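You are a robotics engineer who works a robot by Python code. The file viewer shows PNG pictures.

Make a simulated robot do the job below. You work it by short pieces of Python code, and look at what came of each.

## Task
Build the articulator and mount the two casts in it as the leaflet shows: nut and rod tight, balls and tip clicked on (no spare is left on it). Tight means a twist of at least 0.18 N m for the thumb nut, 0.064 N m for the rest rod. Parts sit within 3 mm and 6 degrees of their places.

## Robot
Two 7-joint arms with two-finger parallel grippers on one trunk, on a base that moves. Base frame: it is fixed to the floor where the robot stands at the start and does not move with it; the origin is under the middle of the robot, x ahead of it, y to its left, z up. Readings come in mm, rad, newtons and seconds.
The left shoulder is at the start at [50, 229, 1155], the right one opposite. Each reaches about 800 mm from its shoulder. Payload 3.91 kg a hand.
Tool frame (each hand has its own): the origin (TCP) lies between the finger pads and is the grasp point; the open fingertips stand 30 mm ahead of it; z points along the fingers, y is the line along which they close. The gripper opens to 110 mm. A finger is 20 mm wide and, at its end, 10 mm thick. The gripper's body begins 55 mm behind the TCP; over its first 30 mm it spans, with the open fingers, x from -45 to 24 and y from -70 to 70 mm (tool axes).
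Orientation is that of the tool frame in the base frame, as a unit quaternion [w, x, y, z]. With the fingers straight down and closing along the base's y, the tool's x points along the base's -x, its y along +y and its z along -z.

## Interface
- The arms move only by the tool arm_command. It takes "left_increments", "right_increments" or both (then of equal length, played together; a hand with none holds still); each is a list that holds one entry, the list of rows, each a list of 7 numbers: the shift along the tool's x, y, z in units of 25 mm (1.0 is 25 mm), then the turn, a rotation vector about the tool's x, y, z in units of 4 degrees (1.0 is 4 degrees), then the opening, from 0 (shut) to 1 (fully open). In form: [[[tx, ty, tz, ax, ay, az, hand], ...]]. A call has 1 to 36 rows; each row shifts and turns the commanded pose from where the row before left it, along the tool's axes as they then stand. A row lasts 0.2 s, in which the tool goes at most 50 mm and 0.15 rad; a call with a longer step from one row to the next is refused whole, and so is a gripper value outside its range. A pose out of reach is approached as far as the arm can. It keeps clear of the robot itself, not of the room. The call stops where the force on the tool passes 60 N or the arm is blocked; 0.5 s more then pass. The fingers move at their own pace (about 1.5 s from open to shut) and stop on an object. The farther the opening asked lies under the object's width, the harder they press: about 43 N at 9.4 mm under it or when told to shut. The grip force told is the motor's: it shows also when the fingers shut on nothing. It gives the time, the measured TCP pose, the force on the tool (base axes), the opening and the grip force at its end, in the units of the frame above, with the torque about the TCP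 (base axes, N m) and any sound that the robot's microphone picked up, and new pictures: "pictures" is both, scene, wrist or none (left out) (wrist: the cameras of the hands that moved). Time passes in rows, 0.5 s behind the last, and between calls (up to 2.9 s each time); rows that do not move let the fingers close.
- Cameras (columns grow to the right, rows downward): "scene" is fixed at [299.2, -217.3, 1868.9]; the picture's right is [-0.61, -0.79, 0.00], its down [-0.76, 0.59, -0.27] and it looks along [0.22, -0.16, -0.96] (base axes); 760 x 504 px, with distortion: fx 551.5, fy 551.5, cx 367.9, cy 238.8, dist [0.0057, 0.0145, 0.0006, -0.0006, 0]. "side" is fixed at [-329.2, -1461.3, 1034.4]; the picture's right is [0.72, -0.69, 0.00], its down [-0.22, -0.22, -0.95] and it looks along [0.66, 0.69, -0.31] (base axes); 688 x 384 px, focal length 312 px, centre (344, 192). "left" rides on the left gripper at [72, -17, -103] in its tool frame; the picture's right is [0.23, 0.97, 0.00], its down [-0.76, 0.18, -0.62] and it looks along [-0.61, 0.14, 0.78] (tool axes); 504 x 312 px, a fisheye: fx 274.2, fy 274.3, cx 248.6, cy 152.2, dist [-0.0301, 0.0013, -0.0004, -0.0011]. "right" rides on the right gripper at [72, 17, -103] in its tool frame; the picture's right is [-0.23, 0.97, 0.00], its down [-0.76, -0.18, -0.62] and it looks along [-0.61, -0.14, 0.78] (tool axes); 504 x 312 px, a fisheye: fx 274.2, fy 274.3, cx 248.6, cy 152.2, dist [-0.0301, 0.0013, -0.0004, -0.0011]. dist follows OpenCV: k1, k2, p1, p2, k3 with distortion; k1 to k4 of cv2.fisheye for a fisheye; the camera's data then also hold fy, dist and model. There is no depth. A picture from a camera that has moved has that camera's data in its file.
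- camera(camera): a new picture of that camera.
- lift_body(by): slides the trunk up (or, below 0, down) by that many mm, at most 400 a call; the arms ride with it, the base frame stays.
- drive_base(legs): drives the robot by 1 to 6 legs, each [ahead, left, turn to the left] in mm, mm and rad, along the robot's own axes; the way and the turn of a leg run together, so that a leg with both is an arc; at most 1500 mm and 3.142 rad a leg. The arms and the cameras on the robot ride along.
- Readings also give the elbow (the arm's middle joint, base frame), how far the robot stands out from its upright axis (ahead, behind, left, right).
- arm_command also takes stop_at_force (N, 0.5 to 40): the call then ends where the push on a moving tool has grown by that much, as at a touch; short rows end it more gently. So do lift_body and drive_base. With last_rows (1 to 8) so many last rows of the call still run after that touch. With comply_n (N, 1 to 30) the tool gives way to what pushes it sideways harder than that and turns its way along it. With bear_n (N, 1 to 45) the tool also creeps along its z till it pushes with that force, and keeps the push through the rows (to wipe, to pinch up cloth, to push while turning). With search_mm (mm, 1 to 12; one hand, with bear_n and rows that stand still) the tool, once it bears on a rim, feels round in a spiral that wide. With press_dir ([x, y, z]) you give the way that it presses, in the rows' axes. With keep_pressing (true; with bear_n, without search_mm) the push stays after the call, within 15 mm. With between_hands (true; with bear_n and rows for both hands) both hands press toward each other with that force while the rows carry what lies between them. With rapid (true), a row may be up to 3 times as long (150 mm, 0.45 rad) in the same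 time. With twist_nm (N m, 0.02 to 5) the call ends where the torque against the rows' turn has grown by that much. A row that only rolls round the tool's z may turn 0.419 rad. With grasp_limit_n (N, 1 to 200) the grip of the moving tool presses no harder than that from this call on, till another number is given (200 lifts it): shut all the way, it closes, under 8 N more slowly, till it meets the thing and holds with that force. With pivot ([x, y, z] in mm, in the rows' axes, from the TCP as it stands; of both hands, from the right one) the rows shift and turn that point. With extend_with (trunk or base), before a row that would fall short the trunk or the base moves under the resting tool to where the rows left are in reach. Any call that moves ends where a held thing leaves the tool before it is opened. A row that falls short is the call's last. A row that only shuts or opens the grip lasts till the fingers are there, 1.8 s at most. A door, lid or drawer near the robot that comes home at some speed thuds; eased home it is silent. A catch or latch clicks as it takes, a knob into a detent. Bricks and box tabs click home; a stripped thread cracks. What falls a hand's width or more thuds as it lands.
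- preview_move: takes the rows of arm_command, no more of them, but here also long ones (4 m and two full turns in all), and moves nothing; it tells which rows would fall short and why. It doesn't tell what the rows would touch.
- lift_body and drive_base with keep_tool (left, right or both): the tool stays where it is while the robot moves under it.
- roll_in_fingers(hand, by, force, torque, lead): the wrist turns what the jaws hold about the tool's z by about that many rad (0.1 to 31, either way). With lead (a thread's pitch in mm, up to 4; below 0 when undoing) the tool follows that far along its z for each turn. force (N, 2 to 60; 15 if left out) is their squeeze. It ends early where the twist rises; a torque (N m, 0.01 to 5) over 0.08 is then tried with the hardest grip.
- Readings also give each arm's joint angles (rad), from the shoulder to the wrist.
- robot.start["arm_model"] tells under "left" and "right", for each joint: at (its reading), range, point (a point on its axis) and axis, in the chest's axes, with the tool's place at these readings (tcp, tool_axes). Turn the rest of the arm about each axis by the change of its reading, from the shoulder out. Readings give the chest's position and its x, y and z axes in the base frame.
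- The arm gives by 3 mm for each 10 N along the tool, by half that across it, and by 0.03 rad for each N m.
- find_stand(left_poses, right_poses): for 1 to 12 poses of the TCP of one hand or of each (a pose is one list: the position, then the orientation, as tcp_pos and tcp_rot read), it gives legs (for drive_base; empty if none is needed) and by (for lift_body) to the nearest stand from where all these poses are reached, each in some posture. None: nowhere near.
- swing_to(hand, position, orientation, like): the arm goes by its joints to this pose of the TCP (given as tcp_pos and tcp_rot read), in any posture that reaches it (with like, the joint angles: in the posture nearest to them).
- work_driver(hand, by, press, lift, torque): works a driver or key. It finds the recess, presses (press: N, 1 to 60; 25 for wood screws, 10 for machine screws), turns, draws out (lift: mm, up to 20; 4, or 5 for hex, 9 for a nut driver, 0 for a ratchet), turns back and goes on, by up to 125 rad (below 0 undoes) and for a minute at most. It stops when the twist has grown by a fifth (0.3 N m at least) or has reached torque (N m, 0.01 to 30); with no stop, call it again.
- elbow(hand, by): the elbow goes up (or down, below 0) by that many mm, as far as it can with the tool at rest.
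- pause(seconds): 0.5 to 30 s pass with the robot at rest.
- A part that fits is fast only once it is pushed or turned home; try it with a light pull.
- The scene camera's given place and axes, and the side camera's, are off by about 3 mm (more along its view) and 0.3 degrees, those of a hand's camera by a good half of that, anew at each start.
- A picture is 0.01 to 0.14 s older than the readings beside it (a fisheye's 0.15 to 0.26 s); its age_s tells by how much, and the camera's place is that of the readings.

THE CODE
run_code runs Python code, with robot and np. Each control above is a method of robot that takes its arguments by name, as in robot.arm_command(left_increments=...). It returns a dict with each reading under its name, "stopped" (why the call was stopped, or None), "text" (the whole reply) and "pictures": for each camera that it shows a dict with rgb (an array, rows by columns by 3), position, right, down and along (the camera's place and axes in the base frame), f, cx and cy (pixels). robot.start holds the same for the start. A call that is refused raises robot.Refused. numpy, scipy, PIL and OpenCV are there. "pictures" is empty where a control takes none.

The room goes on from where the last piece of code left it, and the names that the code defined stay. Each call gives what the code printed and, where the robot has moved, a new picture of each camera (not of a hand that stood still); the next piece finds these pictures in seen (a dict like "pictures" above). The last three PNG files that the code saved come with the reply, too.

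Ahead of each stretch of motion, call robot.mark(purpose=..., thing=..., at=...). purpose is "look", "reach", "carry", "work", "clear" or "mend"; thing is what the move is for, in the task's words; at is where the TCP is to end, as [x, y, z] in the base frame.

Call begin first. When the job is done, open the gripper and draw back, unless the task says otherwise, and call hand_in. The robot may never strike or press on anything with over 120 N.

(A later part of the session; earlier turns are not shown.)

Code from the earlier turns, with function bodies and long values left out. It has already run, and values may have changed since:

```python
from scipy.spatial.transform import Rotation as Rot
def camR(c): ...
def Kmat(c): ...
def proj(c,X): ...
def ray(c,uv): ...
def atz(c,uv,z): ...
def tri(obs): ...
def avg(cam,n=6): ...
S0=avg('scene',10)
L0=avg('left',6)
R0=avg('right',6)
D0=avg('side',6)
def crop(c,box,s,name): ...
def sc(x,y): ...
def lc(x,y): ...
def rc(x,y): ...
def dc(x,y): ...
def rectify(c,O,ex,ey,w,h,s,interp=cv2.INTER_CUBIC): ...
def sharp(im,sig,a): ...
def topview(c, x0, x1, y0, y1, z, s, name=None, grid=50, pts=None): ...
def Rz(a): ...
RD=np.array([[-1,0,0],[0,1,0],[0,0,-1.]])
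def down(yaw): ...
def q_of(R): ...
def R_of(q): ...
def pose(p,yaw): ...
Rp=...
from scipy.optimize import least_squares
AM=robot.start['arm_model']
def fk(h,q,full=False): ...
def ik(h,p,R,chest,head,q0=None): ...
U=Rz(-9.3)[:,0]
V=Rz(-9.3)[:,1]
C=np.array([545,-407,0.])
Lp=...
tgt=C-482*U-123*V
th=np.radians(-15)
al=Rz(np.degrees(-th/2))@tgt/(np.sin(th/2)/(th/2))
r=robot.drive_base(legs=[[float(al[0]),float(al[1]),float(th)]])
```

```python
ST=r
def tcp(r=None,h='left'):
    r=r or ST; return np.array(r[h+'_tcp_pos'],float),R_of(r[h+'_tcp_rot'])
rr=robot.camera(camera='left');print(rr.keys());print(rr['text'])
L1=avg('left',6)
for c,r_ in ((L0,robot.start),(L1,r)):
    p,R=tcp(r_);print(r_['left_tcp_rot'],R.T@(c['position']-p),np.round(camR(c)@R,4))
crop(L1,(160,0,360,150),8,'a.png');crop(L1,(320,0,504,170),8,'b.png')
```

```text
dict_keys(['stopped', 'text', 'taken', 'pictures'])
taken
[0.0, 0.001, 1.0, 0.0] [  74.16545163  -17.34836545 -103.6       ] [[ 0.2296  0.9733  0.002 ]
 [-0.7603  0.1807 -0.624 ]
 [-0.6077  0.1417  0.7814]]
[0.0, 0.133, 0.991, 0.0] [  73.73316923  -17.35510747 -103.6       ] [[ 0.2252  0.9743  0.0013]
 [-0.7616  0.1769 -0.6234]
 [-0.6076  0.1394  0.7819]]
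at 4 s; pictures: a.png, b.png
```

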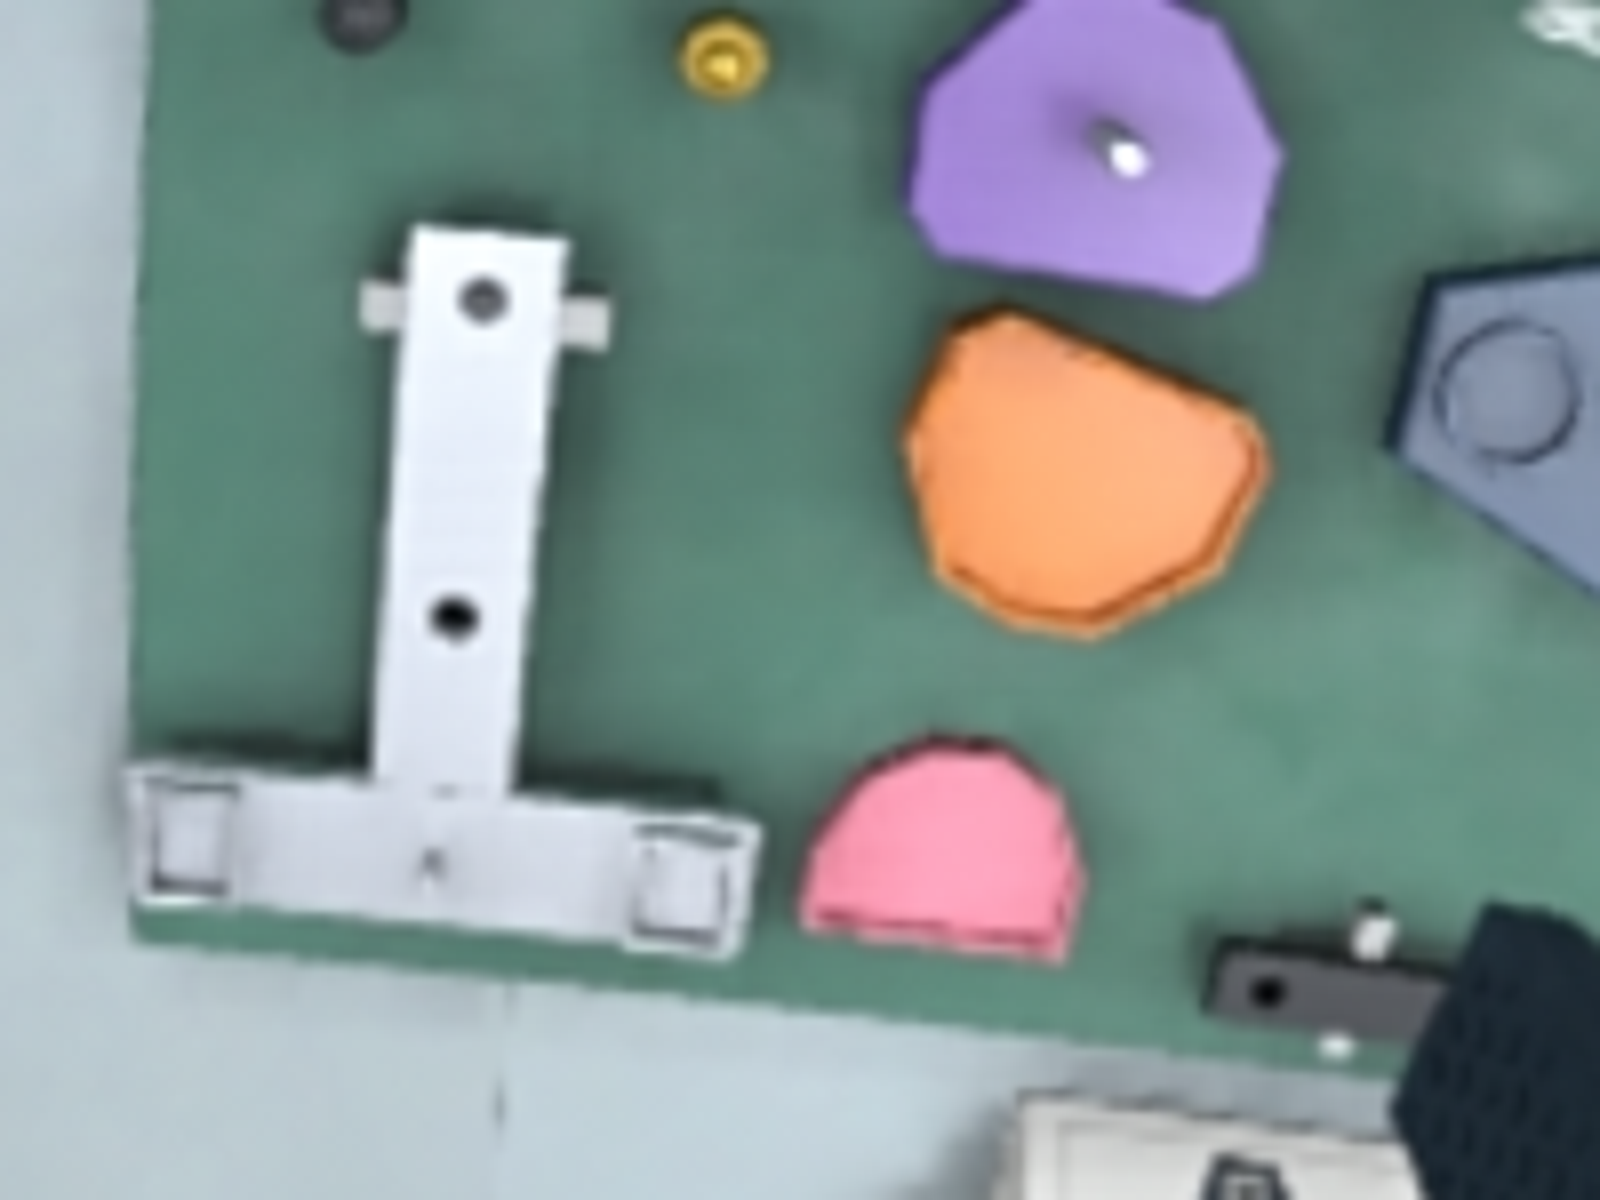

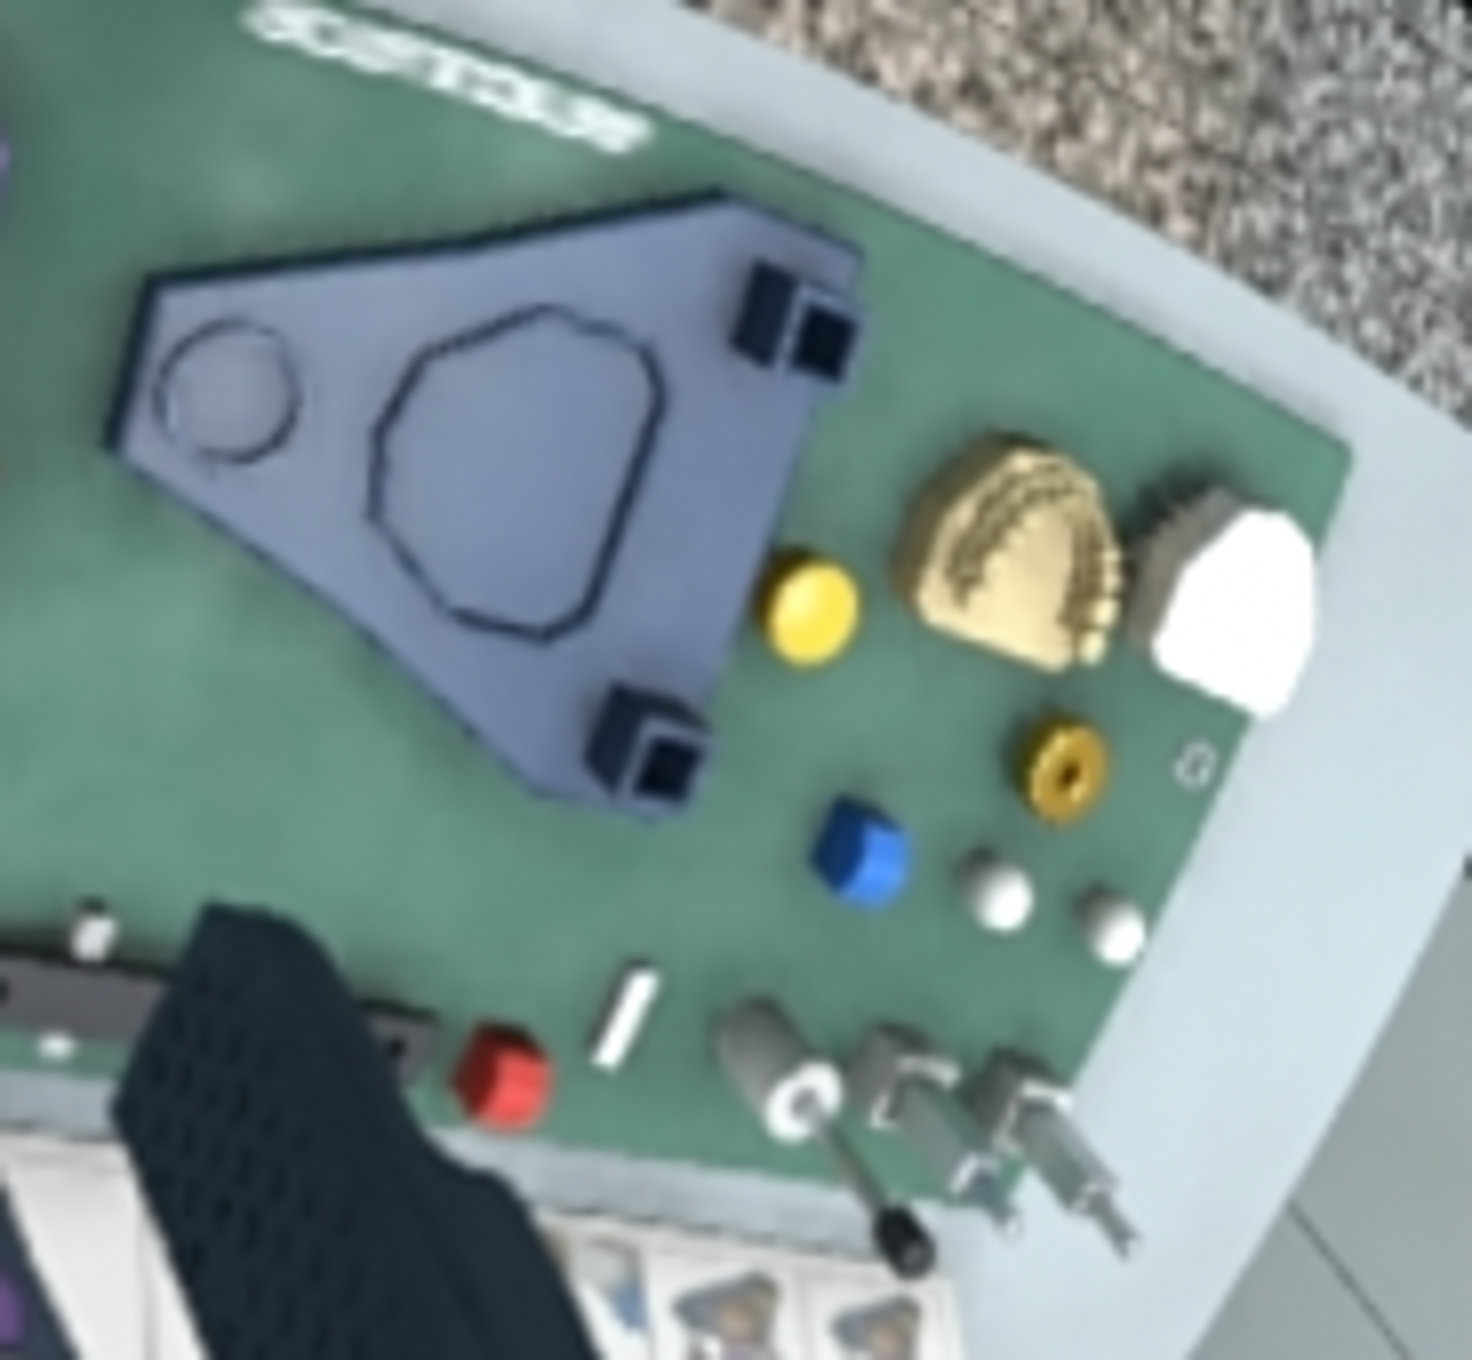

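```python
VIEWS={'S0':S0,'L0':L0,'L1':L1,'R0':R0,'D0':D0}
VCAM={'S0':'scene','L0':'left','L1':'left','R0':'right','D0':'side'}
OBS=[]
def la(x,y): return np.array([160+(x+.5)/8-.5,(y+.5)/8-.5])
def lb(x,y): return np.array([320+(x+.5)/8-.5,(y+.5)/8-.5])
def add(name,**kw):
    for v,uv in kw.items(): OBS.append((name,v,np.array(uv,float)))
add('mNL',S0=sc(293,1138),L0=lc(1381,226),R0=rc(1549,103),D0=dc(192,606),L1=lb(1354,455))
add('mFL',S0=sc(44,608),L0=lc(1117,940))
add('mNR',S0=sc(1521,483),R0=rc(91,181),D0=dc(768,750))
add('mFR',S0=sc(1226,31),D0=dc(1255,698),L1=la(130,942))
add('washer',S0=sc(220,900),L0=lc(1193,537),L1=lb(1194,765))
add('nut',S0=sc(337,802),L0=lc(967,522),L1=lb(1069,774))
add('yellow',S0=sc(575,728),L0=lc(657,363),L1=lb(812,612))
add('ball1',S0=sc(199,776),L0=lc(1087,684),L1=lb(1116,932))
add('ball2',S0=sc(310,720),L0=lc(924,629),L1=lb(1001,897))
add('sockN',S0=sc(721,811),L0=lc(549,143),L1=lb(824,341))
add('sockF',S0=sc(607,598),L0=lc(508,481),L1=lb(666,766))
add('post1',S0=sc(98,610),L0=lc(996,965),L1=lb(1135,1250))
add('post2',S0=sc(215,556),L0=lc(829,910),L1=lb(1013,1228))
add('barR',S0=sc(788,296),L0=lc(207,599),L1=la(1268,992))
add('barL',S0=sc(583,398),L0=lc(428,678),L1=lb(395,1048))
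add('ring',S0=sc(910,585),L0=lc(250,218),L1=lb(226,392))
add('stud',S0=sc(1138,542),L0=lc(28,102),L1=la(1128,158))
add('armH1',S0=sc(1289,356),L1=la(484,300))
add('armH2',S0=sc(1212,237),L1=la(454,617))
add('armS',S0=sc(1153,135),L1=la(430,868))
add('rod',S0=sc(1282,486),L1=la(724,61),R0=rc(431,326))
add('tip',S0=sc(1399,433),L1=la(362,10),R0=rc(231,295))
add('pinTop',S0=sc(322,487),L1=lb(912,1255))
add('pinHold',S0=sc(350,532),L1=lb(804,1102))
add('redTop',S0=sc(497,425),L1=lb(520,1085))
add('blueTop',S0=sc(418,659),L1=lb(880,862))
add('white',S0=sc(457,502),L1=lb(628,1017))
CAL={};PT={}
def corr(c,x):
    # x: shift (camera axes, mm) and rotvec (camera axes, rad)
    R=camR(c);d=dict(c);d['position']=c['position']+R.T@x[:3];R2=Rot.from_rotvec(x[3:6]).as_matrix().T@R
    d['right'],d['down'],d['along']=R2;return d
SIG={'scene':(3,.006),'side':(3,.006),'left':(1.7,.0035),'right':(1.7,.0035)}
VDEL={}
def bundle(show=True,extra=None):
    names=sorted({o[0] for o in OBS});names=[n for n in names if sum(o[0]==n for o in OBS)>1]
    cams=list(SIG);hv=[v for v in VIEWS if VCAM[v] in('left','right') and any(o[1]==v for o in OBS)]
    X0=[PT[n] if n in PT else tri([(VIEWS[v],uv) for m,v,uv in OBS if m==n])[0] for n in names]
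    x0=np.r_[np.zeros(6*len(cams)+6*len(hv)),np.ravel(X0)]
    byv={v:([names.index(m) for m,w,uv in OBS if w==v and m in names],np.array([uv for m,w,uv in OBS if w==v and m in names])) for v in VIEWS}
    def un(x):
        cal={c:x[6*i:6*i+6]*np.r_[[SIG[c][0]]*3,[SIG[c][1]]*3] for i,c in enumerate(cams)};k=6*len(cams)
        vd={v:x[k+6*i:k+6*i+6]*np.r_[[.4]*3,[.0015]*3] for i,v in enumerate(hv)};k+=6*len(hv)
        return cal,vd,x[k:].reshape(-1,3),x[:k]
    def f(x):
        cal,vd,X,pr=un(x);res=[pr]
        for v,(ii,uv) in byv.items():
            if not ii: continue
            c=corr(VIEWS[v],cal[VCAM[v]]+vd.get(v,0));e=(proj(c,X[ii])-uv).ravel()/.4
            res.append(np.sign(e)*np.sqrt(2*4*(np.sqrt(1+e*e/4)-1)))
        if extra: res.append(extra(cal,dict(zip(names,X))))
        return np.concatenate(res)
    s=least_squares(f,x0);cal,vd,X,pr=un(s.x)
    CAL.update(cal);VDEL.update(vd);PT.update(dict(zip(names,X)))
    if show:
        for c in cams: print(c,np.round(cal[c][:3],2),np.round(np.degrees(cal[c][3:]),3))
        for n in names: print(n,np.round(PT[n],1),' '.join('%s:%.1f'%(v,np.linalg.norm(proj(cv_(v),PT[n])[0]-uv)) for m,v,uv in OBS if m==n))
def cv_(v): return corr(VIEWS[v],CAL[VCAM[v]]+VDEL.get(v,0))
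bundle()
crop(L1,(40,50,200,210),7,'a.png');crop(L1,(310,90,470,250),7,'b.png')
```

```text
scene [-0.77 -0.12  2.64] [0.132 0.271 0.128]
side [-1.67 -0.29 -0.24] [-0.026  0.041 -0.035]
left [0.36 1.21 1.56] [-0.261 -0.031  0.044]
right [-0.51 -0.6  -1.96] [0.076 0.16  0.114]
armH1 [ 467.4 -648.   892.7] S0:0.0 L1:0.0
armH2 [ 537.1 -660.5  889.6] S0:0.1 L1:0.1
armS [ 594.9 -671.1  894. ] S0:0.0 L1:0.0
ball1 [ 616.  -127.5  886. ] S0:0.4 L0:0.2 L1:0.3
ball2 [ 606.7 -181.3  885.9] S0:0.2 L0:0.0 L1:0.2
barL [ 654.9 -370.8  890. ] S0:0.2 L0:0.1 L1:0.2
barR [ 638.1 -479.9  887.8] S0:0.1 L0:0.2 L1:0.0
blueTop [ 597.1 -235.8  891.3] S0:0.6 L1:0.8
mFL [ 733.1 -111.7  866.9] S0:0.3 L0:0.3
mFR [ 624.8 -750.9  868.3] S0:0.3 D0:0.2 L1:0.5
mNL [462.  -67.7 869.5] S0:1.1 L0:0.5 R0:0.4 D0:0.2 L1:0.7
mNR [ 355.7 -704.1  868.7] S0:0.4 R0:0.2 D0:0.5
nut [ 567.8 -169.6  885.5] S0:0.1 L0:0.1 L1:0.1
pinHold [ 662.2 -245.7  904.6] S0:0.0 L1:0.0
pinTop [ 662.2 -245.8  968.4] S0:0.0 L1:0.1
post1 [ 680.4 -138.2  950.7] S0:0.8 L0:0.8 L1:0.5
post2 [ 671.4 -192.   949.3] S0:0.3 L0:0.4 L1:0.1
redTop [ 668.3 -330.3  889.1] S0:0.5 L1:0.6
ring [ 490.5 -438.1  882.4] S0:0.3 L0:0.2 L1:0.2
rod [ 420.  -599.6  900.2] S0:0.2 L1:0.2 R0:0.0
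sockF [ 566.4 -320.2  901.7] S0:0.2 L0:0.3 L1:0.1
sockN [ 457.1 -302.1  903.3] S0:0.5 L0:0.4 L1:0.1
stud [ 438.  -526.4  909.7] S0:0.1 L0:0.1 L1:0.0
tip [ 407.8 -668.4  881.1] S0:0.2 L1:0.1 R0:0.2
washer [ 567.  -102.5  871.9] S0:0.4 L0:0.3 L1:0.2
white [ 653.5 -294.7  878. ] S0:0.1 L1:0.1
yellow [ 530.7 -274.2  883.2] S0:0.1 L0:0.0 L1:0.1
at 4 s; pictures: a.png, b.png
```

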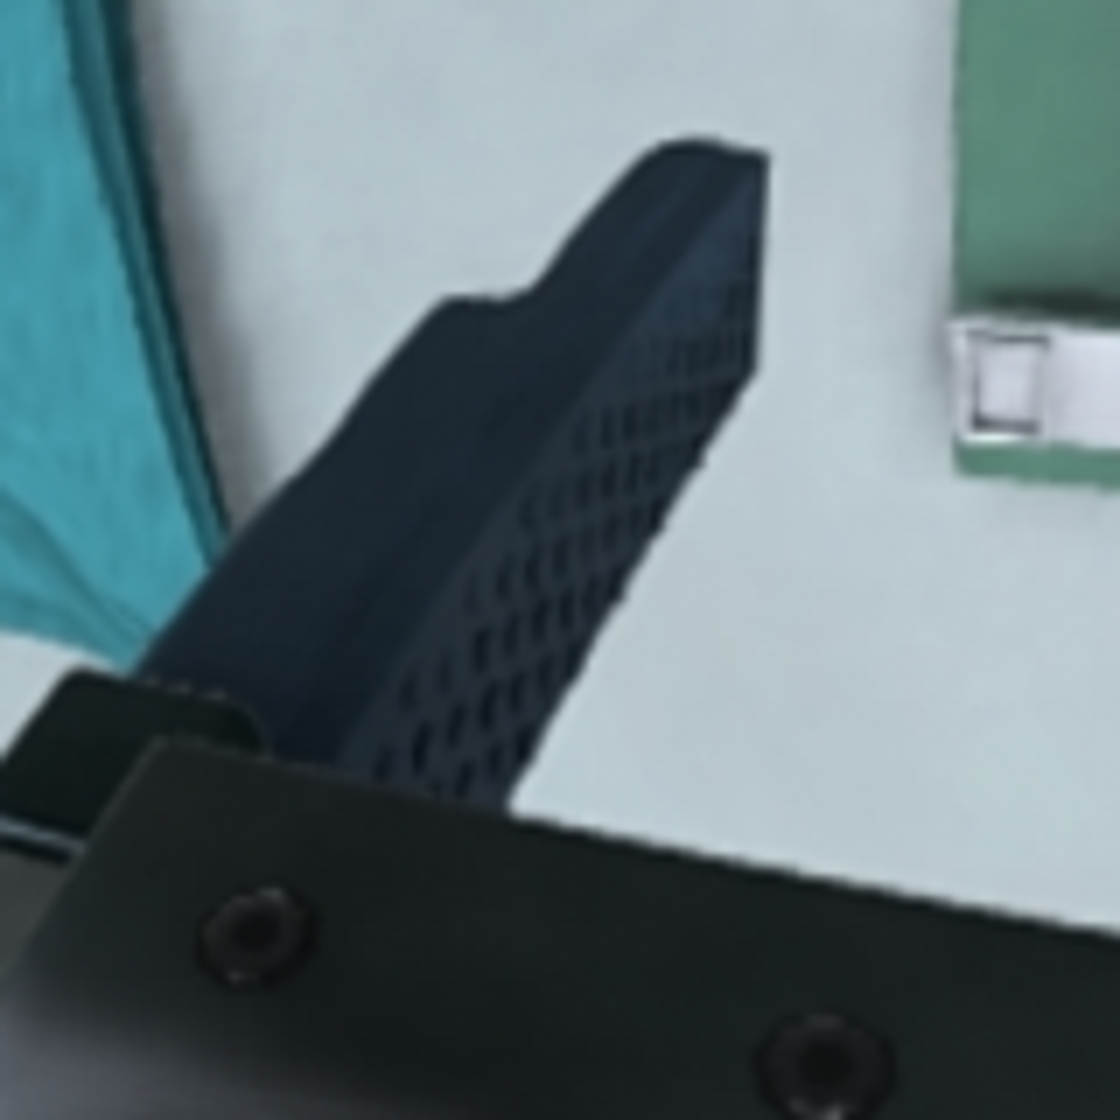

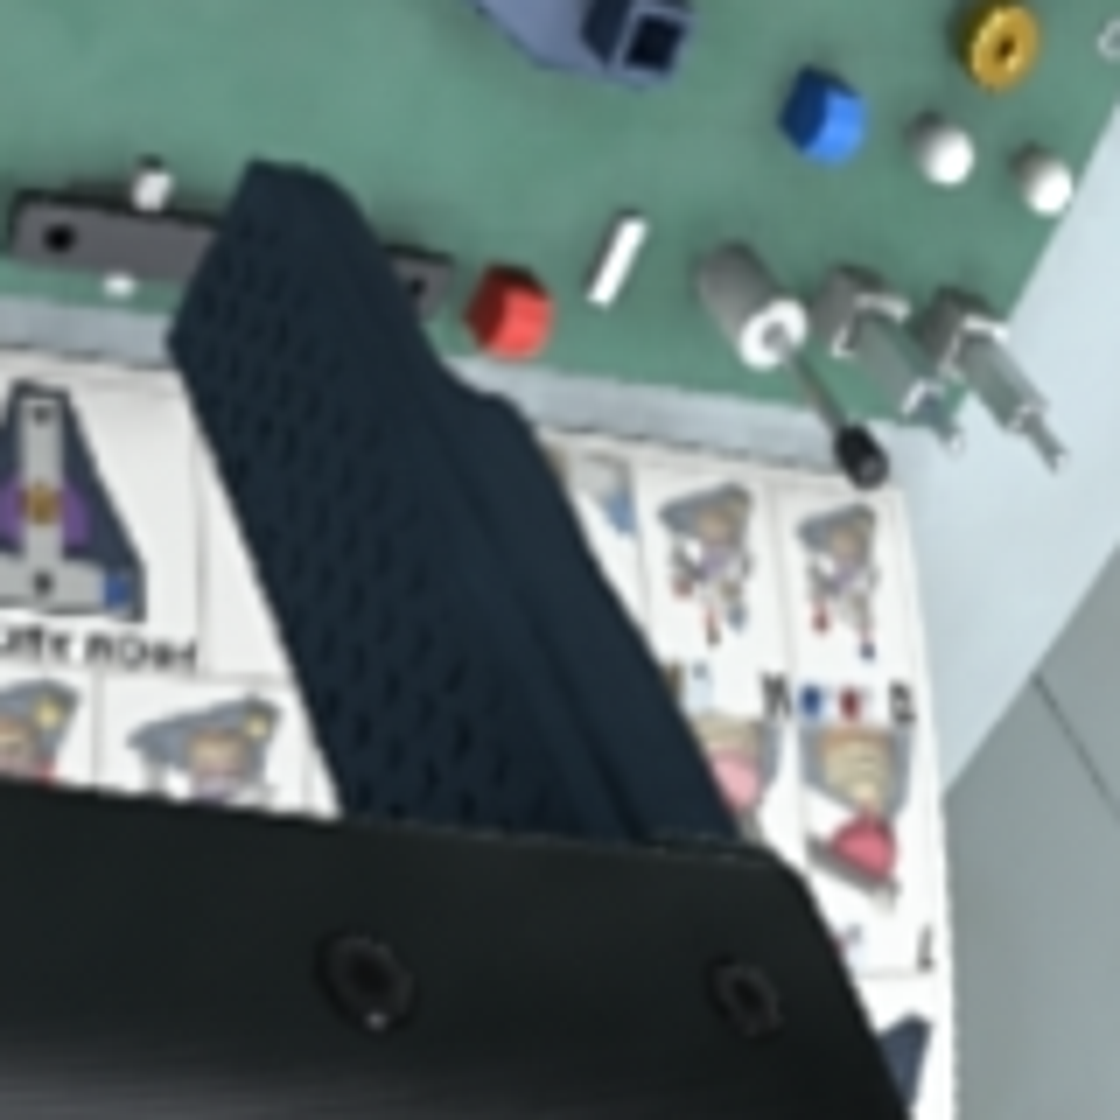

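```python
def f7(x,y,ox,oy): return np.array([ox+(x+.5)/7-.5,oy+(y+.5)/7-.5])
FT=[((10,-55,30),f7(768,155,40,50)),((-10,-55,30),f7(757,370,40,50)),((10,55,30),f7(250,160,310,90)),((-10,55,30),f7(167,340,310,90))]
p,R=tcp(r)
def toolcam(c,r_):
    p,R=tcp(r_);d=dict(c);d['position']=R.T@(c['position']-p);d['right'],d['down'],d['along']=camR(c)@R;return d
for c in (toolcam(L1,r),toolcam(cv_('L1'),r)):
    print(c['position'])
    for X,uv in FT: print(X,uv.round(1),(proj(c,X)[0]-uv).round(1),atz(c,uv,30).round(1))
c=toolcam(cv_('L1'),r)
# finger outline on the plane x=+10
def onplane(c,uv,n,d0):
    d=ray(c,uv);n=np.array(n,float);return c['position']+d*((d0-c['position']@n)/(d@n))[:,None]
print(onplane(c,[f7(*a,40,50) for a in [(768,155),(690,137),(650,152),(540,285),(445,297),(330,440),(235,535),(135,670)]],(1,0,0),10).round(1))
print(onplane(c,[f7(*a,310,90) for a in [(250,160),(310,168),(345,195),(445,375),(505,398),(600,560),(650,650),(745,840)]],(1,0,0),10).round(1))
```

```text
[  73.73316923  -17.35510747 -103.6       ]
(10, -55, 30) [149.3  71.7] [5.5 4.1] [[ 12.  -58.4  30. ]]
(-10, -55, 30) [147.7 102.4] [5.3 4.6] [[ -7.5 -58.4  30. ]]
(10, 55, 30) [345.3 112.4] [-1.1  2.5] [[11.8 55.  30. ]]
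(-10, 55, 30) [333.4 138.1] [-1.9  3.3] [[-7.3 55.2 30. ]]
[  71.72949672  -16.53627494 -103.10940714]
(10, -55, 30) [149.3  71.7] [ 4.2 -0.5] [[  9.3 -57.4  30. ]]
(-10, -55, 30) [147.7 102.4] [4.1 0.4] [[-10.2 -57.5  30. ]]
(10, 55, 30) [345.3 112.4] [-0.5 -1.8] [[ 9.  55.8 30. ]]
(-10, 55, 30) [333.4 138.1] [-1.3 -0.6] [[-10.2  56.1  30. ]]
[[ 10.  -57.   28.6]
 [ 10.  -64.   29.9]
 [ 10.  -66.   26.2]
 [ 10.  -65.4   3.6]
 [ 10.  -71.2   0.3]
 [ 10.  -70.5 -17.7]
 [ 10.  -71.6 -27.9]
 [ 10.  -71.3 -40. ]]
[[ 10.   54.6  27.8]
 [ 10.   61.1  29.4]
 [ 10.   63.5  26.1]
 [ 10.   63.1   1.1]
 [ 10.   68.4  -0.1]
 [ 10.   69.  -17.8]
 [ 10.   69.3 -26.5]
 [ 10.   69.5 -42.8]]
at 4 s; pictures: none, as the robot has not moved
```

```python
LOG=[]
def ypr(R,near=80):
    e=Rot.from_matrix(R@RD.T).as_euler('ZYX',degrees=True); e[0]=(e[0]-near+180)%360-180+near; return e
def Rypr(e): return Rot.from_euler('ZYX',e,degrees=True).as_matrix()@RD
OPEN=1.0
def state():
    p,R=tcp();return p,ypr(R)
def mkrows(wps,start=None,win=.5):
    # wps: (pos, yaw or (yaw,pitch,roll), speed mm/s, opening mm or None)
    p,e=start or state();pts=[np.r_[p,e]];ts=[0];ops=[];op=OPEN
    for w in wps:
        ee=np.r_[w[1],0,0] if np.isscalar(w[1]) else np.array(w[1],float)
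        x=np.r_[w[0],ee];d=np.linalg.norm(x[:3]-pts[-1][:3]);a=np.linalg.norm(x[3:]-pts[-1][3:])
        ts.append(ts[-1]+max(d/w[2],a/40,.02));pts.append(x)
        if len(w)>3 and w[3] is not None: op=w[3]/110
        ops.append(op)
    pts=np.array(pts);n=max(1,int(np.ceil((ts[-1]+win)/.2)));T=n*.2;k=(T-win)/ts[-1];ts=np.array(ts)*k
    rows=[];pp,RR=p,Rypr(e)
    for i in range(1,n+1):
        tt=i*.2-np.linspace(0,win,21);x=np.array([np.interp(tt,ts,pts[:,j]).mean() for j in range(6)])
        R=Rypr(x[3:]);o=ops[min(len(ops)-1,max(0,np.searchsorted(ts,i*.2-win*.8)-1))]
        rows.append([float(a) for a in np.r_[RR.T@(x[:3]-pp)/25,np.degrees(Rot.from_matrix(RR.T@R).as_rotvec())/4,o]]);pp,RR=x[:3],R
    return rows
def rep(r):
    p,R=tcp(r);print('t',r['time'],'stop',r['stopped'],'pos',p,'ypr',ypr(R).round(2),'F',r['left_ft_force'],'T',r['left_torque'],'open',r['left_opening'],'grip',r['left_grasp_force'],'q',np.round(r['left_joint angles'],2))
    ex=[l for l in r['text'].split('\n') if not l.startswith(('time','left_tcp','left_ft_force:','left_torque','left_opening','left_grasp','left_joint','left_elbow','right_','trunk travel','robot x','stands out','chest'))]
    if ex: print('   >>',ex)
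def send(rows,**kw):
    global ST,OPEN
    r=robot.arm_command(left_increments=[rows],**kw);ST=r;OPEN=rows[-1][6];LOG.append(r);rep(r);return r
def go(wps,win=.5,check=True,**kw):
    rows=mkrows(wps,win=win)
    assert len(rows)<=36,len(rows)
    if check:
        t=robot.preview_move(left_increments=[rows])['text']
        if 'short' in t and 'no row' not in t.lower(): print('PREVIEW',t)
    return send(rows,**kw)
def snap(name,n=4):
    c=avg('left',n);c['st']=ST;VIEWS[name]=c;VCAM[name]='left';t=toolcam(c,ST);print(name,'cam in tool',t['position'].round(2),t['right'].round(4),t['along'].round(4));return c
def mark(purpose,thing,at): robot.mark(purpose=purpose,thing=thing,at=[float(round(a,1)) for a in at])
YM=-9.4
w=[(np.array([640,-245,1060]),YM,200,40),(np.array([671.4,-192,1000]),YM,120)]
rows=mkrows(w);print(len(rows));print(robot.preview_move(left_increments=[rows]))
```

```text
18
{'stopped': None, 'text': 'every row is in reach', 'every row is in reach': '', 'pictures': {}}
at 4 s; pictures: scene, side
```

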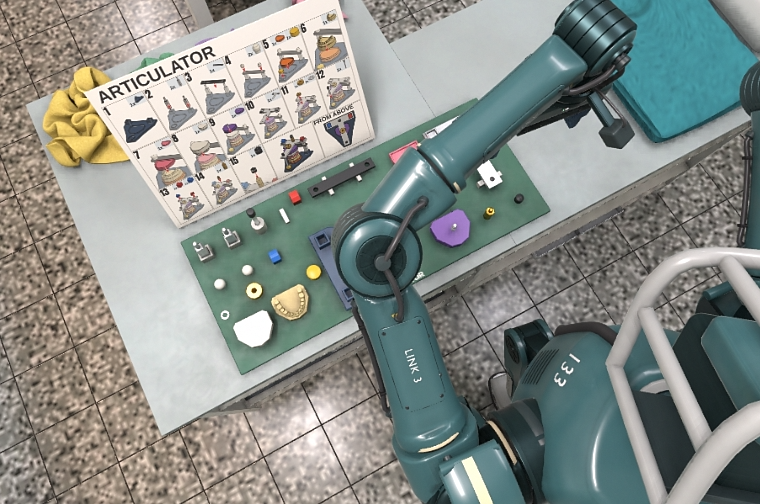

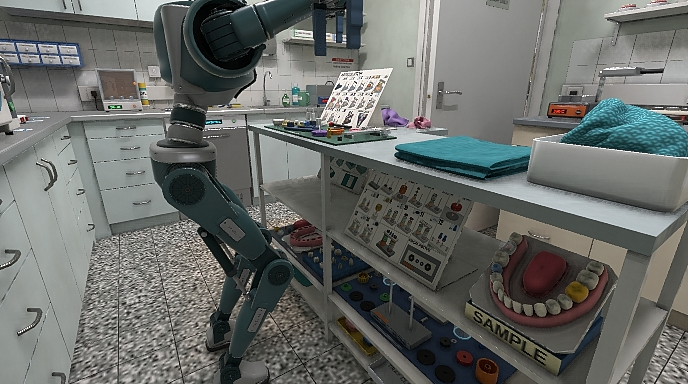

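```python
def go(wps,win=.5,**kw):
    rows=mkrows(wps,win=win)
    assert len(rows)<=36,len(rows)
    t=robot.preview_move(left_increments=[rows])['text']
    if t!='every row is in reach': raise Exception(t)
    return send(rows,**kw)
mark('reach','first post',(671.4,-192,935))
go(w);c=snap('L2');crop(c,(100,0,420,200),5,'a.png')
```

```text
t 8.5 stop None pos [ 672.3 -194.4 1000. ] ypr [-9.76  0.11 -0.01] F [-0.9, 0.5, 0.7] T [0.0, -0.01, -0.01] open 40.5 grip 0.2 q [ 1.73  0.96 -1.71  1.24 -1.48  1.59 -2.78]
   >> ["left joints allow a turn about the tool's z of: [0.175, -5.76]"]
L2 cam in tool [  73.22  -15.62 -102.95] [ 0.2247  0.9744 -0.0012] [-0.6086  0.1413  0.7808]
at 9 s; pictures: scene, left, side, a.png
```

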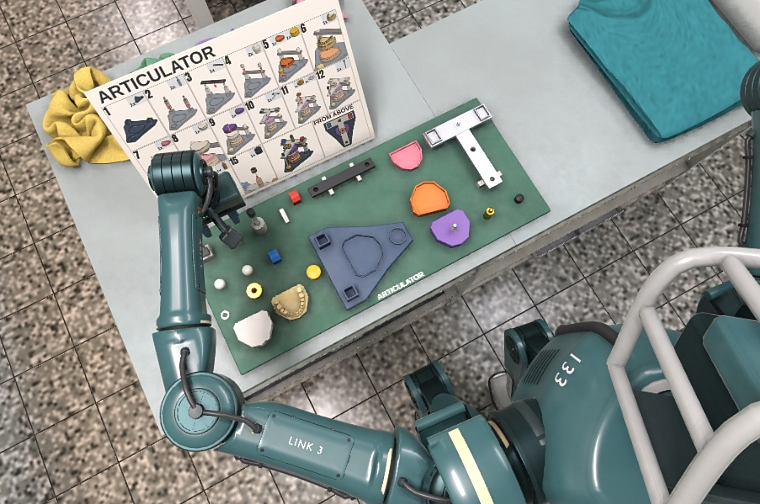

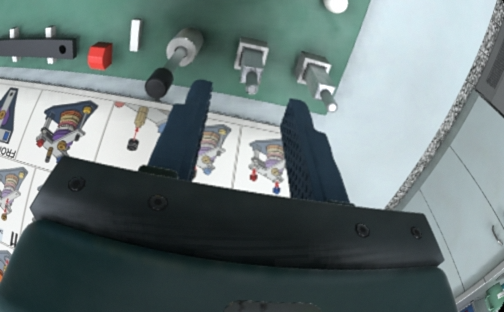

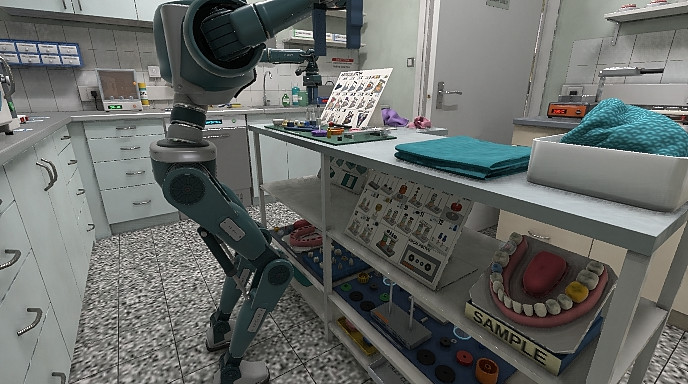

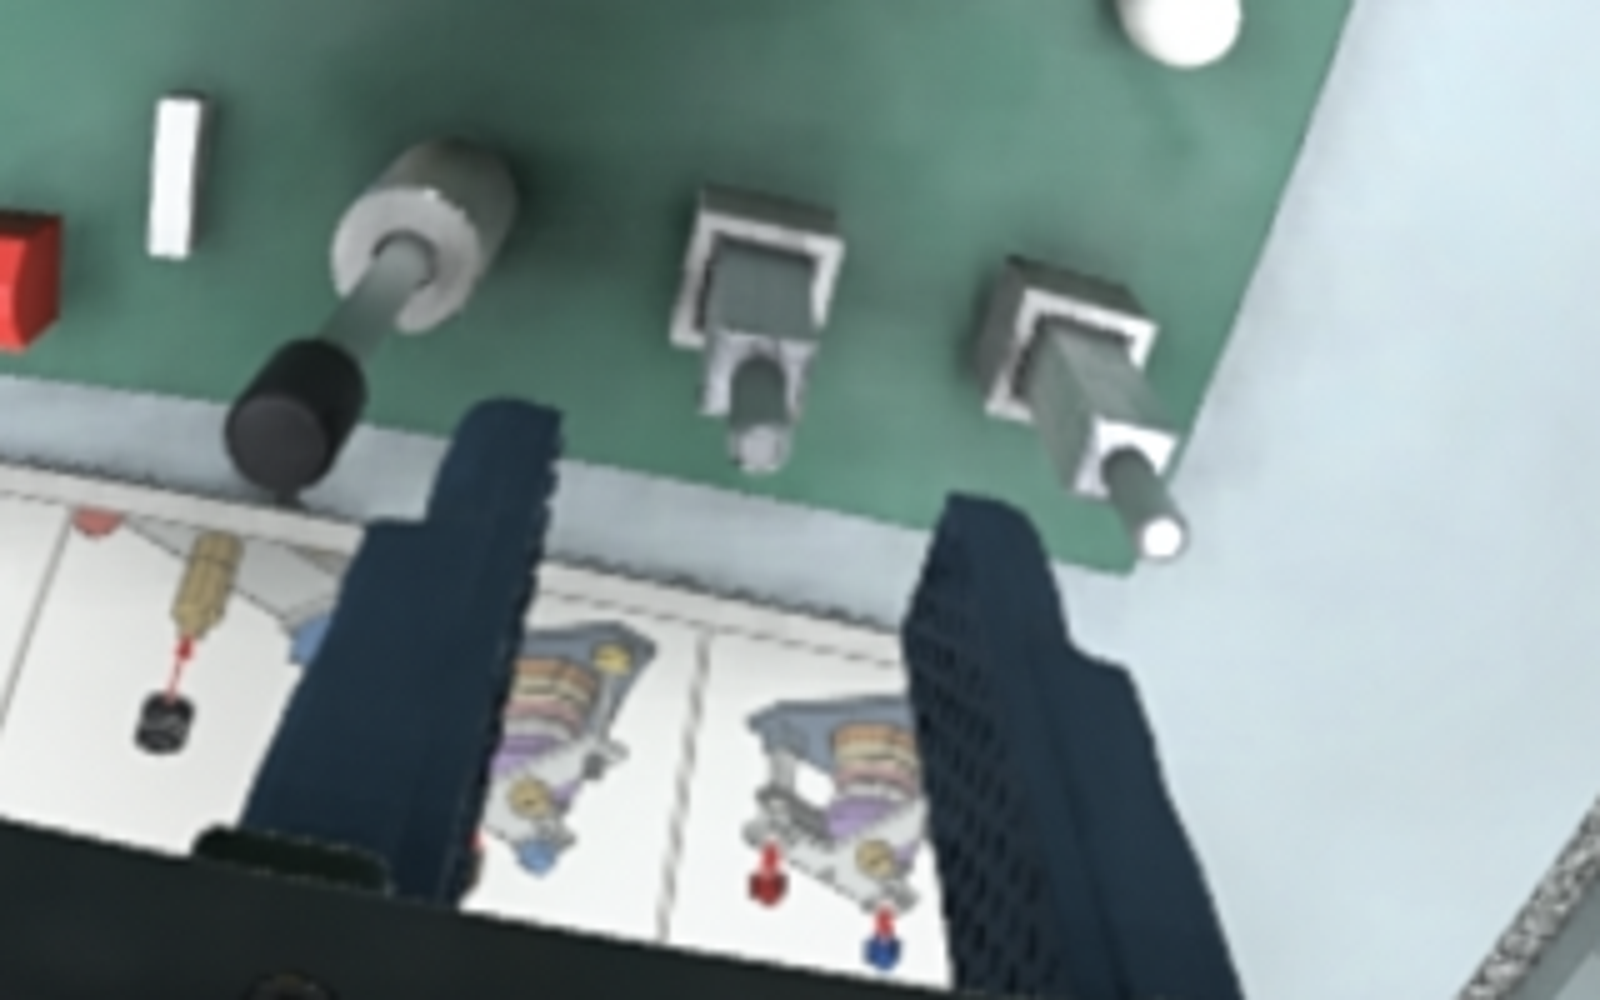

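```python
def px(box,s): return lambda x,y: np.array([box[0]+(x+.5)/s-.5,box[1]+(y+.5)/s-.5])
k=px((100,0),5)
add('post2',L2=k(762,447));add('post1',L2=k(1161,538));add('pinTop',L2=k(279,441));add('pinHold',L2=k(403,259));add('white',L2=k(175,177));add('mFL',L2=k(1131,574))
add('barL',L2=(62.5,49.5))
add('p1a',L2=k(1099,418),L0=lc(993,905));
OBS[:]=[o for o in OBS if o[0]!='p1a']
def mountprior(cal,X):
    c=corr(MC,cal['left']);return np.r_[(c['position']-[72,-17,-103])/.6]
def updMC():
    global MC
    T=[toolcam(VIEWS[v],VIEWS[v]['st']) for v in VIEWS if VCAM[v]=='left' and 'st' in VIEWS[v]]
    MC=dict(T[0]);MC['position']=np.mean([t['position'] for t in T],0);R=Rot.from_matrix([camR(t) for t in T]).mean().as_matrix();MC['right'],MC['down'],MC['along']=R
    return np.std([t['position'] for t in T],0)
L0['st']=robot.start;L1['st']=r;print(updMC(),MC['position'])
bundle(extra=mountprior)
print({v:VDEL[v].round(4) for v in VDEL})
c=cv_('L2')
def uv_(X): X=np.atleast_2d(X);return np.c_[(X-C)@U,(X-C)@V,X[:,2]].round(1)
print(uv_([PT['post1'],PT['post2'],PT['sockF'],PT['sockN'],PT['ring']]))
for z in (922,925,928): print(z,uv_(atz(c,[k(719,331),k(816,345),k(800,425),k(703,412),k(1099,418),k(1175,437),k(1072,490)],z)))
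print(uv_(atz(c,[k(697,207),k(845,240),k(670,342),k(1027,289),k(1157,325),k(985,411)],889)))
```

```text
[0.38718426 0.81870478 0.3056643 ] [  73.70562317  -16.77282803 -103.3838627 ]
scene [-0.7  -0.37  1.47] [0.17  0.234 0.151]
side [-1.15  0.1  -0.67] [-0.05   0.077 -0.042]
left [-0.45  1.08  1.39] [-0.357 -0.024  0.07 ]
right [-0.76 -0.54 -1.79] [0.071 0.128 0.125]
armH1 [ 468.6 -649.1  891.1] S0:0.1 L1:0.1
armH2 [ 538.6 -661.7  888. ] S0:0.1 L1:0.1
armS [ 596.6 -672.4  892.6] S0:0.0 L1:0.0
ball1 [ 617.6 -127.2  885.3] S0:0.4 L0:0.2 L1:0.3
ball2 [ 608.2 -181.1  885.1] S0:0.2 L0:0.0 L1:0.2
barL [ 657.8 -370.7  887.1] S0:0.4 L0:0.7 L1:0.4 L2:0.4
barR [ 639.9 -480.4  886.6] S0:0.1 L0:0.2 L1:0.1
blueTop [ 598.6 -235.8  890.5] S0:0.6 L1:0.8
mFL [ 734.4 -111.2  867.8] S0:0.5 L0:0.3 L2:0.2
mFR [ 626.2 -752.1  867.6] S0:0.4 D0:0.3 L1:0.6
mNL [463.2 -67.3 868.4] S0:1.1 L0:0.5 R0:0.4 D0:0.1 L1:0.7
mNR [ 356.5 -705.   867.7] S0:0.4 R0:0.2 D0:0.5
nut [ 569.3 -169.4  884.7] S0:0.1 L0:0.1 L1:0.1
pinHold [ 663.5 -246.1  904.6] S0:0.2 L1:0.1 L2:0.1
pinTop [ 663.8 -246.2  968.8] S0:0.4 L1:0.3 L2:0.2
post1 [ 681.7 -138.3  949.8] S0:1.0 L0:0.4 L1:0.7 L2:0.2
post2 [ 673.  -191.7  948.8] S0:0.3 L0:0.5 L1:0.1 L2:0.1
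redTop [ 670.  -330.5  888.4] S0:0.5 L1:0.6
ring [ 491.8 -438.5  881. ] S0:0.3 L0:0.2 L1:0.2
rod [ 420.9 -600.4  899.2] S0:0.2 L1:0.1 R0:0.1
sockF [ 567.9 -320.3  900.8] S0:0.2 L0:0.3 L1:0.1
sockN [ 458.2 -302.2  902.3] S0:0.4 L0:0.4 L1:0.1
stud [ 439.1 -527.   908.2] S0:0.1 L0:0.0 L1:0.1
tip [ 408.7 -669.3  880. ] S0:0.2 L1:0.2 R0:0.2
washer [ 568.5 -102.1  871.1] S0:0.4 L0:0.3 L1:0.2
white [ 655.3 -294.5  876.6] S0:0.2 L1:0.1 L2:0.1
yellow [ 532.  -274.3  882.2] S0:0.1 L0:0.0 L1:0.1
{'L0': array([ 2.10e-01, -2.63e-02,  3.32e-02, -2.00e-04,  1.90e-03,  3.00e-04]), 'L1': array([-3.100e-02,  1.913e-01,  2.908e-01, -1.500e-03, -8.000e-04,
       -2.000e-04]), 'R0': array([-0.0419, -0.0298, -0.0993,  0.0002,  0.0004,  0.0004]), 'L2': array([-1.353e-01, -8.000e-02, -2.084e-01,  6.000e-04, -1.100e-03,
        1.000e-04])}
[[  91.4  287.3  949.8]
 [  91.5  233.2  948.8]
 [   8.6   89.2  900.8]
 [-102.6   89.4  902.3]
 [ -47.4  -39.7  881. ]]
922 [[ 87.5 226.5 922. ]
 [ 86.6 240.2 922. ]
 [ 99.3 240.9 922. ]
 [100.3 226.9 922. ]
 [ 87.5 283.4 922. ]
 [ 87.2 295.9 922. ]
 [ 99.9 283.4 922. ]]
925 [[ 86.3 226.3 925. ]
 [ 85.5 239.8 925. ]
 [ 98.  240.5 925. ]
 [ 98.9 226.7 925. ]
 [ 86.3 282.3 925. ]
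 [ 86.1 294.6 925. ]
 [ 98.6 282.3 925. ]]
928 [[ 85.2 226.1 928. ]
 [ 84.4 239.4 928. ]
 [ 96.7 240.1 928. ]
 [ 97.6 226.5 928. ]
 [ 85.2 281.1 928. ]
 [ 85.  293.3 928. ]
 [ 97.3 281.1 928. ]]
[[ 79.3 220.7 889. ]
 [ 79.7 244.9 889. ]
 [103.4 221.1 889. ]
 [ 80.4 276.2 889. ]
 [ 80.4 300.  889. ]
 [103.7 275.9 889. ]]
at 9 s; pictures: none, as the robot has not moved
```

```python
PAIRS=[(L0,robot.start),(L1,r),(VIEWS['L2'],ST)]
def updMC():
    global MC
    T=[toolcam(c,s) for c,s in PAIRS]
    MC=dict(T[0]);MC['position']=np.mean([t['position'] for t in T],0);R=Rot.from_matrix([camR(t) for t in T]).mean().as_matrix();MC['right'],MC['down'],MC['along']=R
    return np.std([t['position'] for t in T],0)
def tcp_cam(c):
    R=camR(c).T@camR(MC);return c['position']-R@MC['position'],R
CAMNOW=VIEWS['L2']
def state():
    p,R=tcp_cam(CAMNOW);return p,ypr(R)
def after(r):
    global ST,CAMNOW
    ST=r;LOG.append(r);rep(r)
    CAMNOW=r['pictures']['left'] if 'left' in r.get('pictures',{}) else robot.camera(camera='left')['pictures']['left']
    PAIRS.append((CAMNOW,r));updMC();p,e=state();print('   by cam',p.round(2),e.round(2));return r
def send(rows,**kw):
    global OPEN
    r=robot.arm_command(left_increments=[rows],pictures='wrist',**kw);OPEN=rows[-1][6];return after(r)
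def go(wps,win=.5,grip=None,extra=(),**kw):
    rows=mkrows(wps,win=win)
    if grip is not None: rows.append([0,0,0,0,0,0,grip/110])
    rows+=list(extra)
    assert len(rows)<=36,len(rows)
    t=robot.preview_move(left_increments=[rows])['text']
    if t!='every row is in reach': raise Exception(t)
    return send(rows,**kw)
print(state())
go([(np.array([673,-191.7,932]),YM,80)],grip=0,grasp_limit_n=40)
c=snap('L3');crop(c,(150,30,350,180),8,'a.png')
```

```text
(array([ 673.06560889, -193.27586474,  999.63461343]), array([-9.86234654,  0.08873387,  0.1103642 ]))
t 11.0 stop None pos [ 671.2 -192.5  933.4] ypr [-8.83  0.01  0.11] F [0.2, -0.4, 0.4] T [0.02, 0.01, 0.0] open 12.6 grip 43.0 q [ 1.6   0.97 -1.73  1.24 -1.51  1.45 -2.76]
   >> ["left joints allow a turn about the tool's z of: [0.175, -5.76]"]
   by cam [ 670.84 -192.43  932.05] [-8.74  0.09  0.09]
L3 cam in tool [  73.97  -16.86 -101.72] [2.285e-01 9.735e-01 7.000e-04] [-0.6062  0.1417  0.7826]
at 11 s; pictures: scene, left, side, a.png
```

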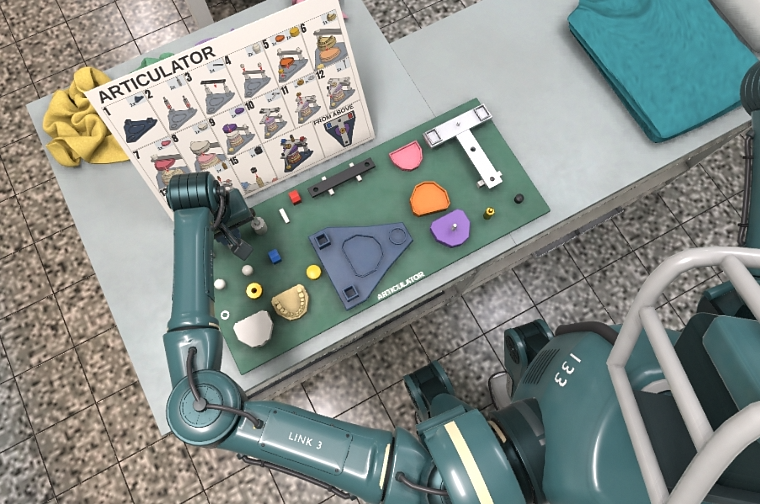

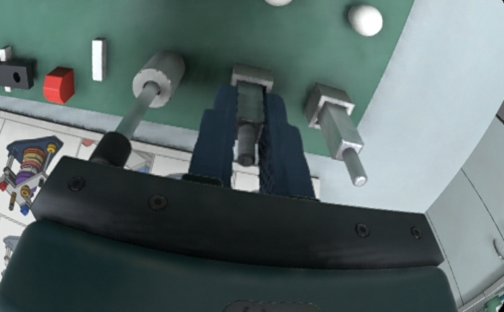

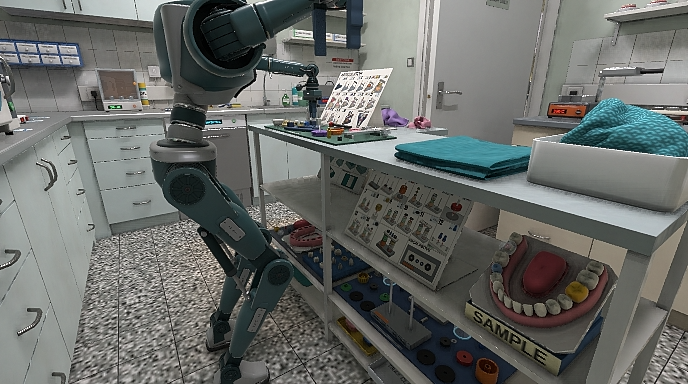

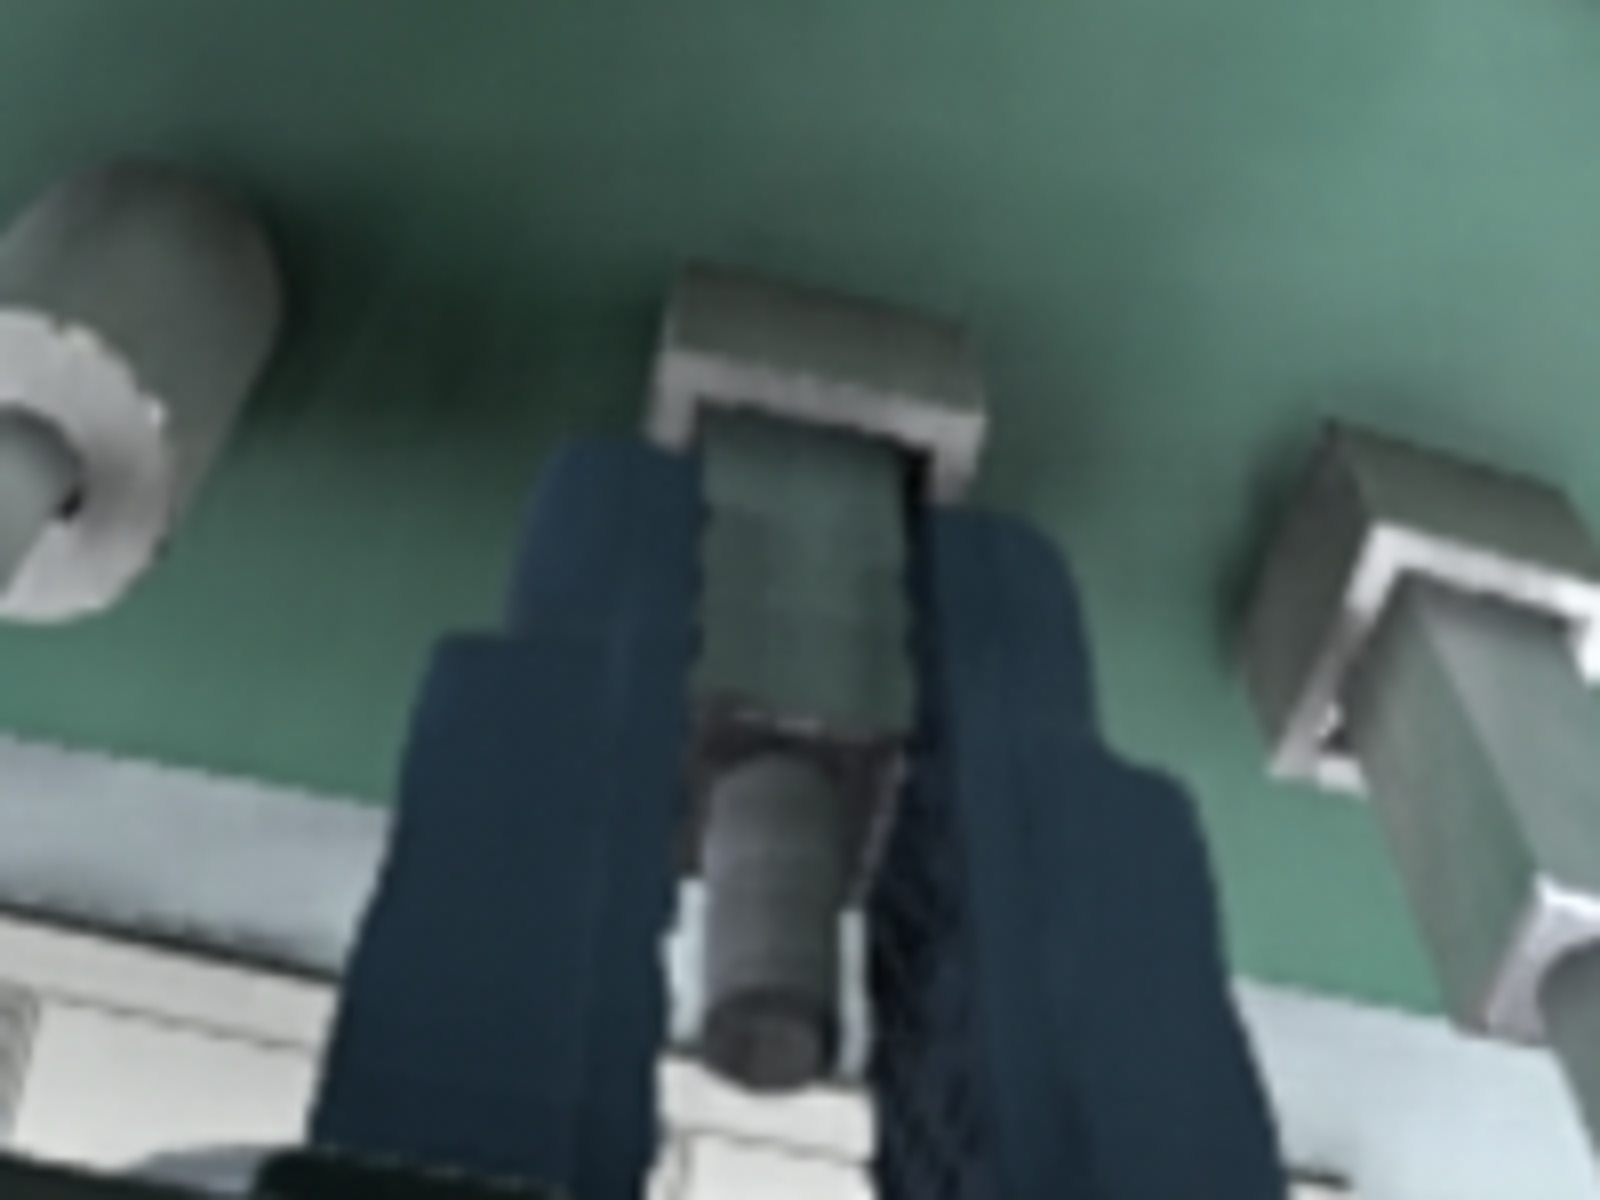

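```python
crop(c,(290,0,400,200),7,'a.png');crop(c,(0,20,200,190),7,'b.png')
k=px((150,30),8)
TC=corr(MC,CAL['left']);print(TC['position'])
print('top',onplane(TC,k(769,1045),(0,0,1),932-948.8),'shoulder',onplane(TC,[k(700,695),k(915,740)],(0,0,1),4))
```

```text
[  72.00569537  -16.84677226 -102.55168765]
top [[  0.10065879  -1.43480218 -16.8       ]] shoulder [[ 7.29405339 -7.26325023  4.        ]
 [ 7.11734847  5.42566692  4.        ]]
at 11 s; pictures: a.png, b.png
```

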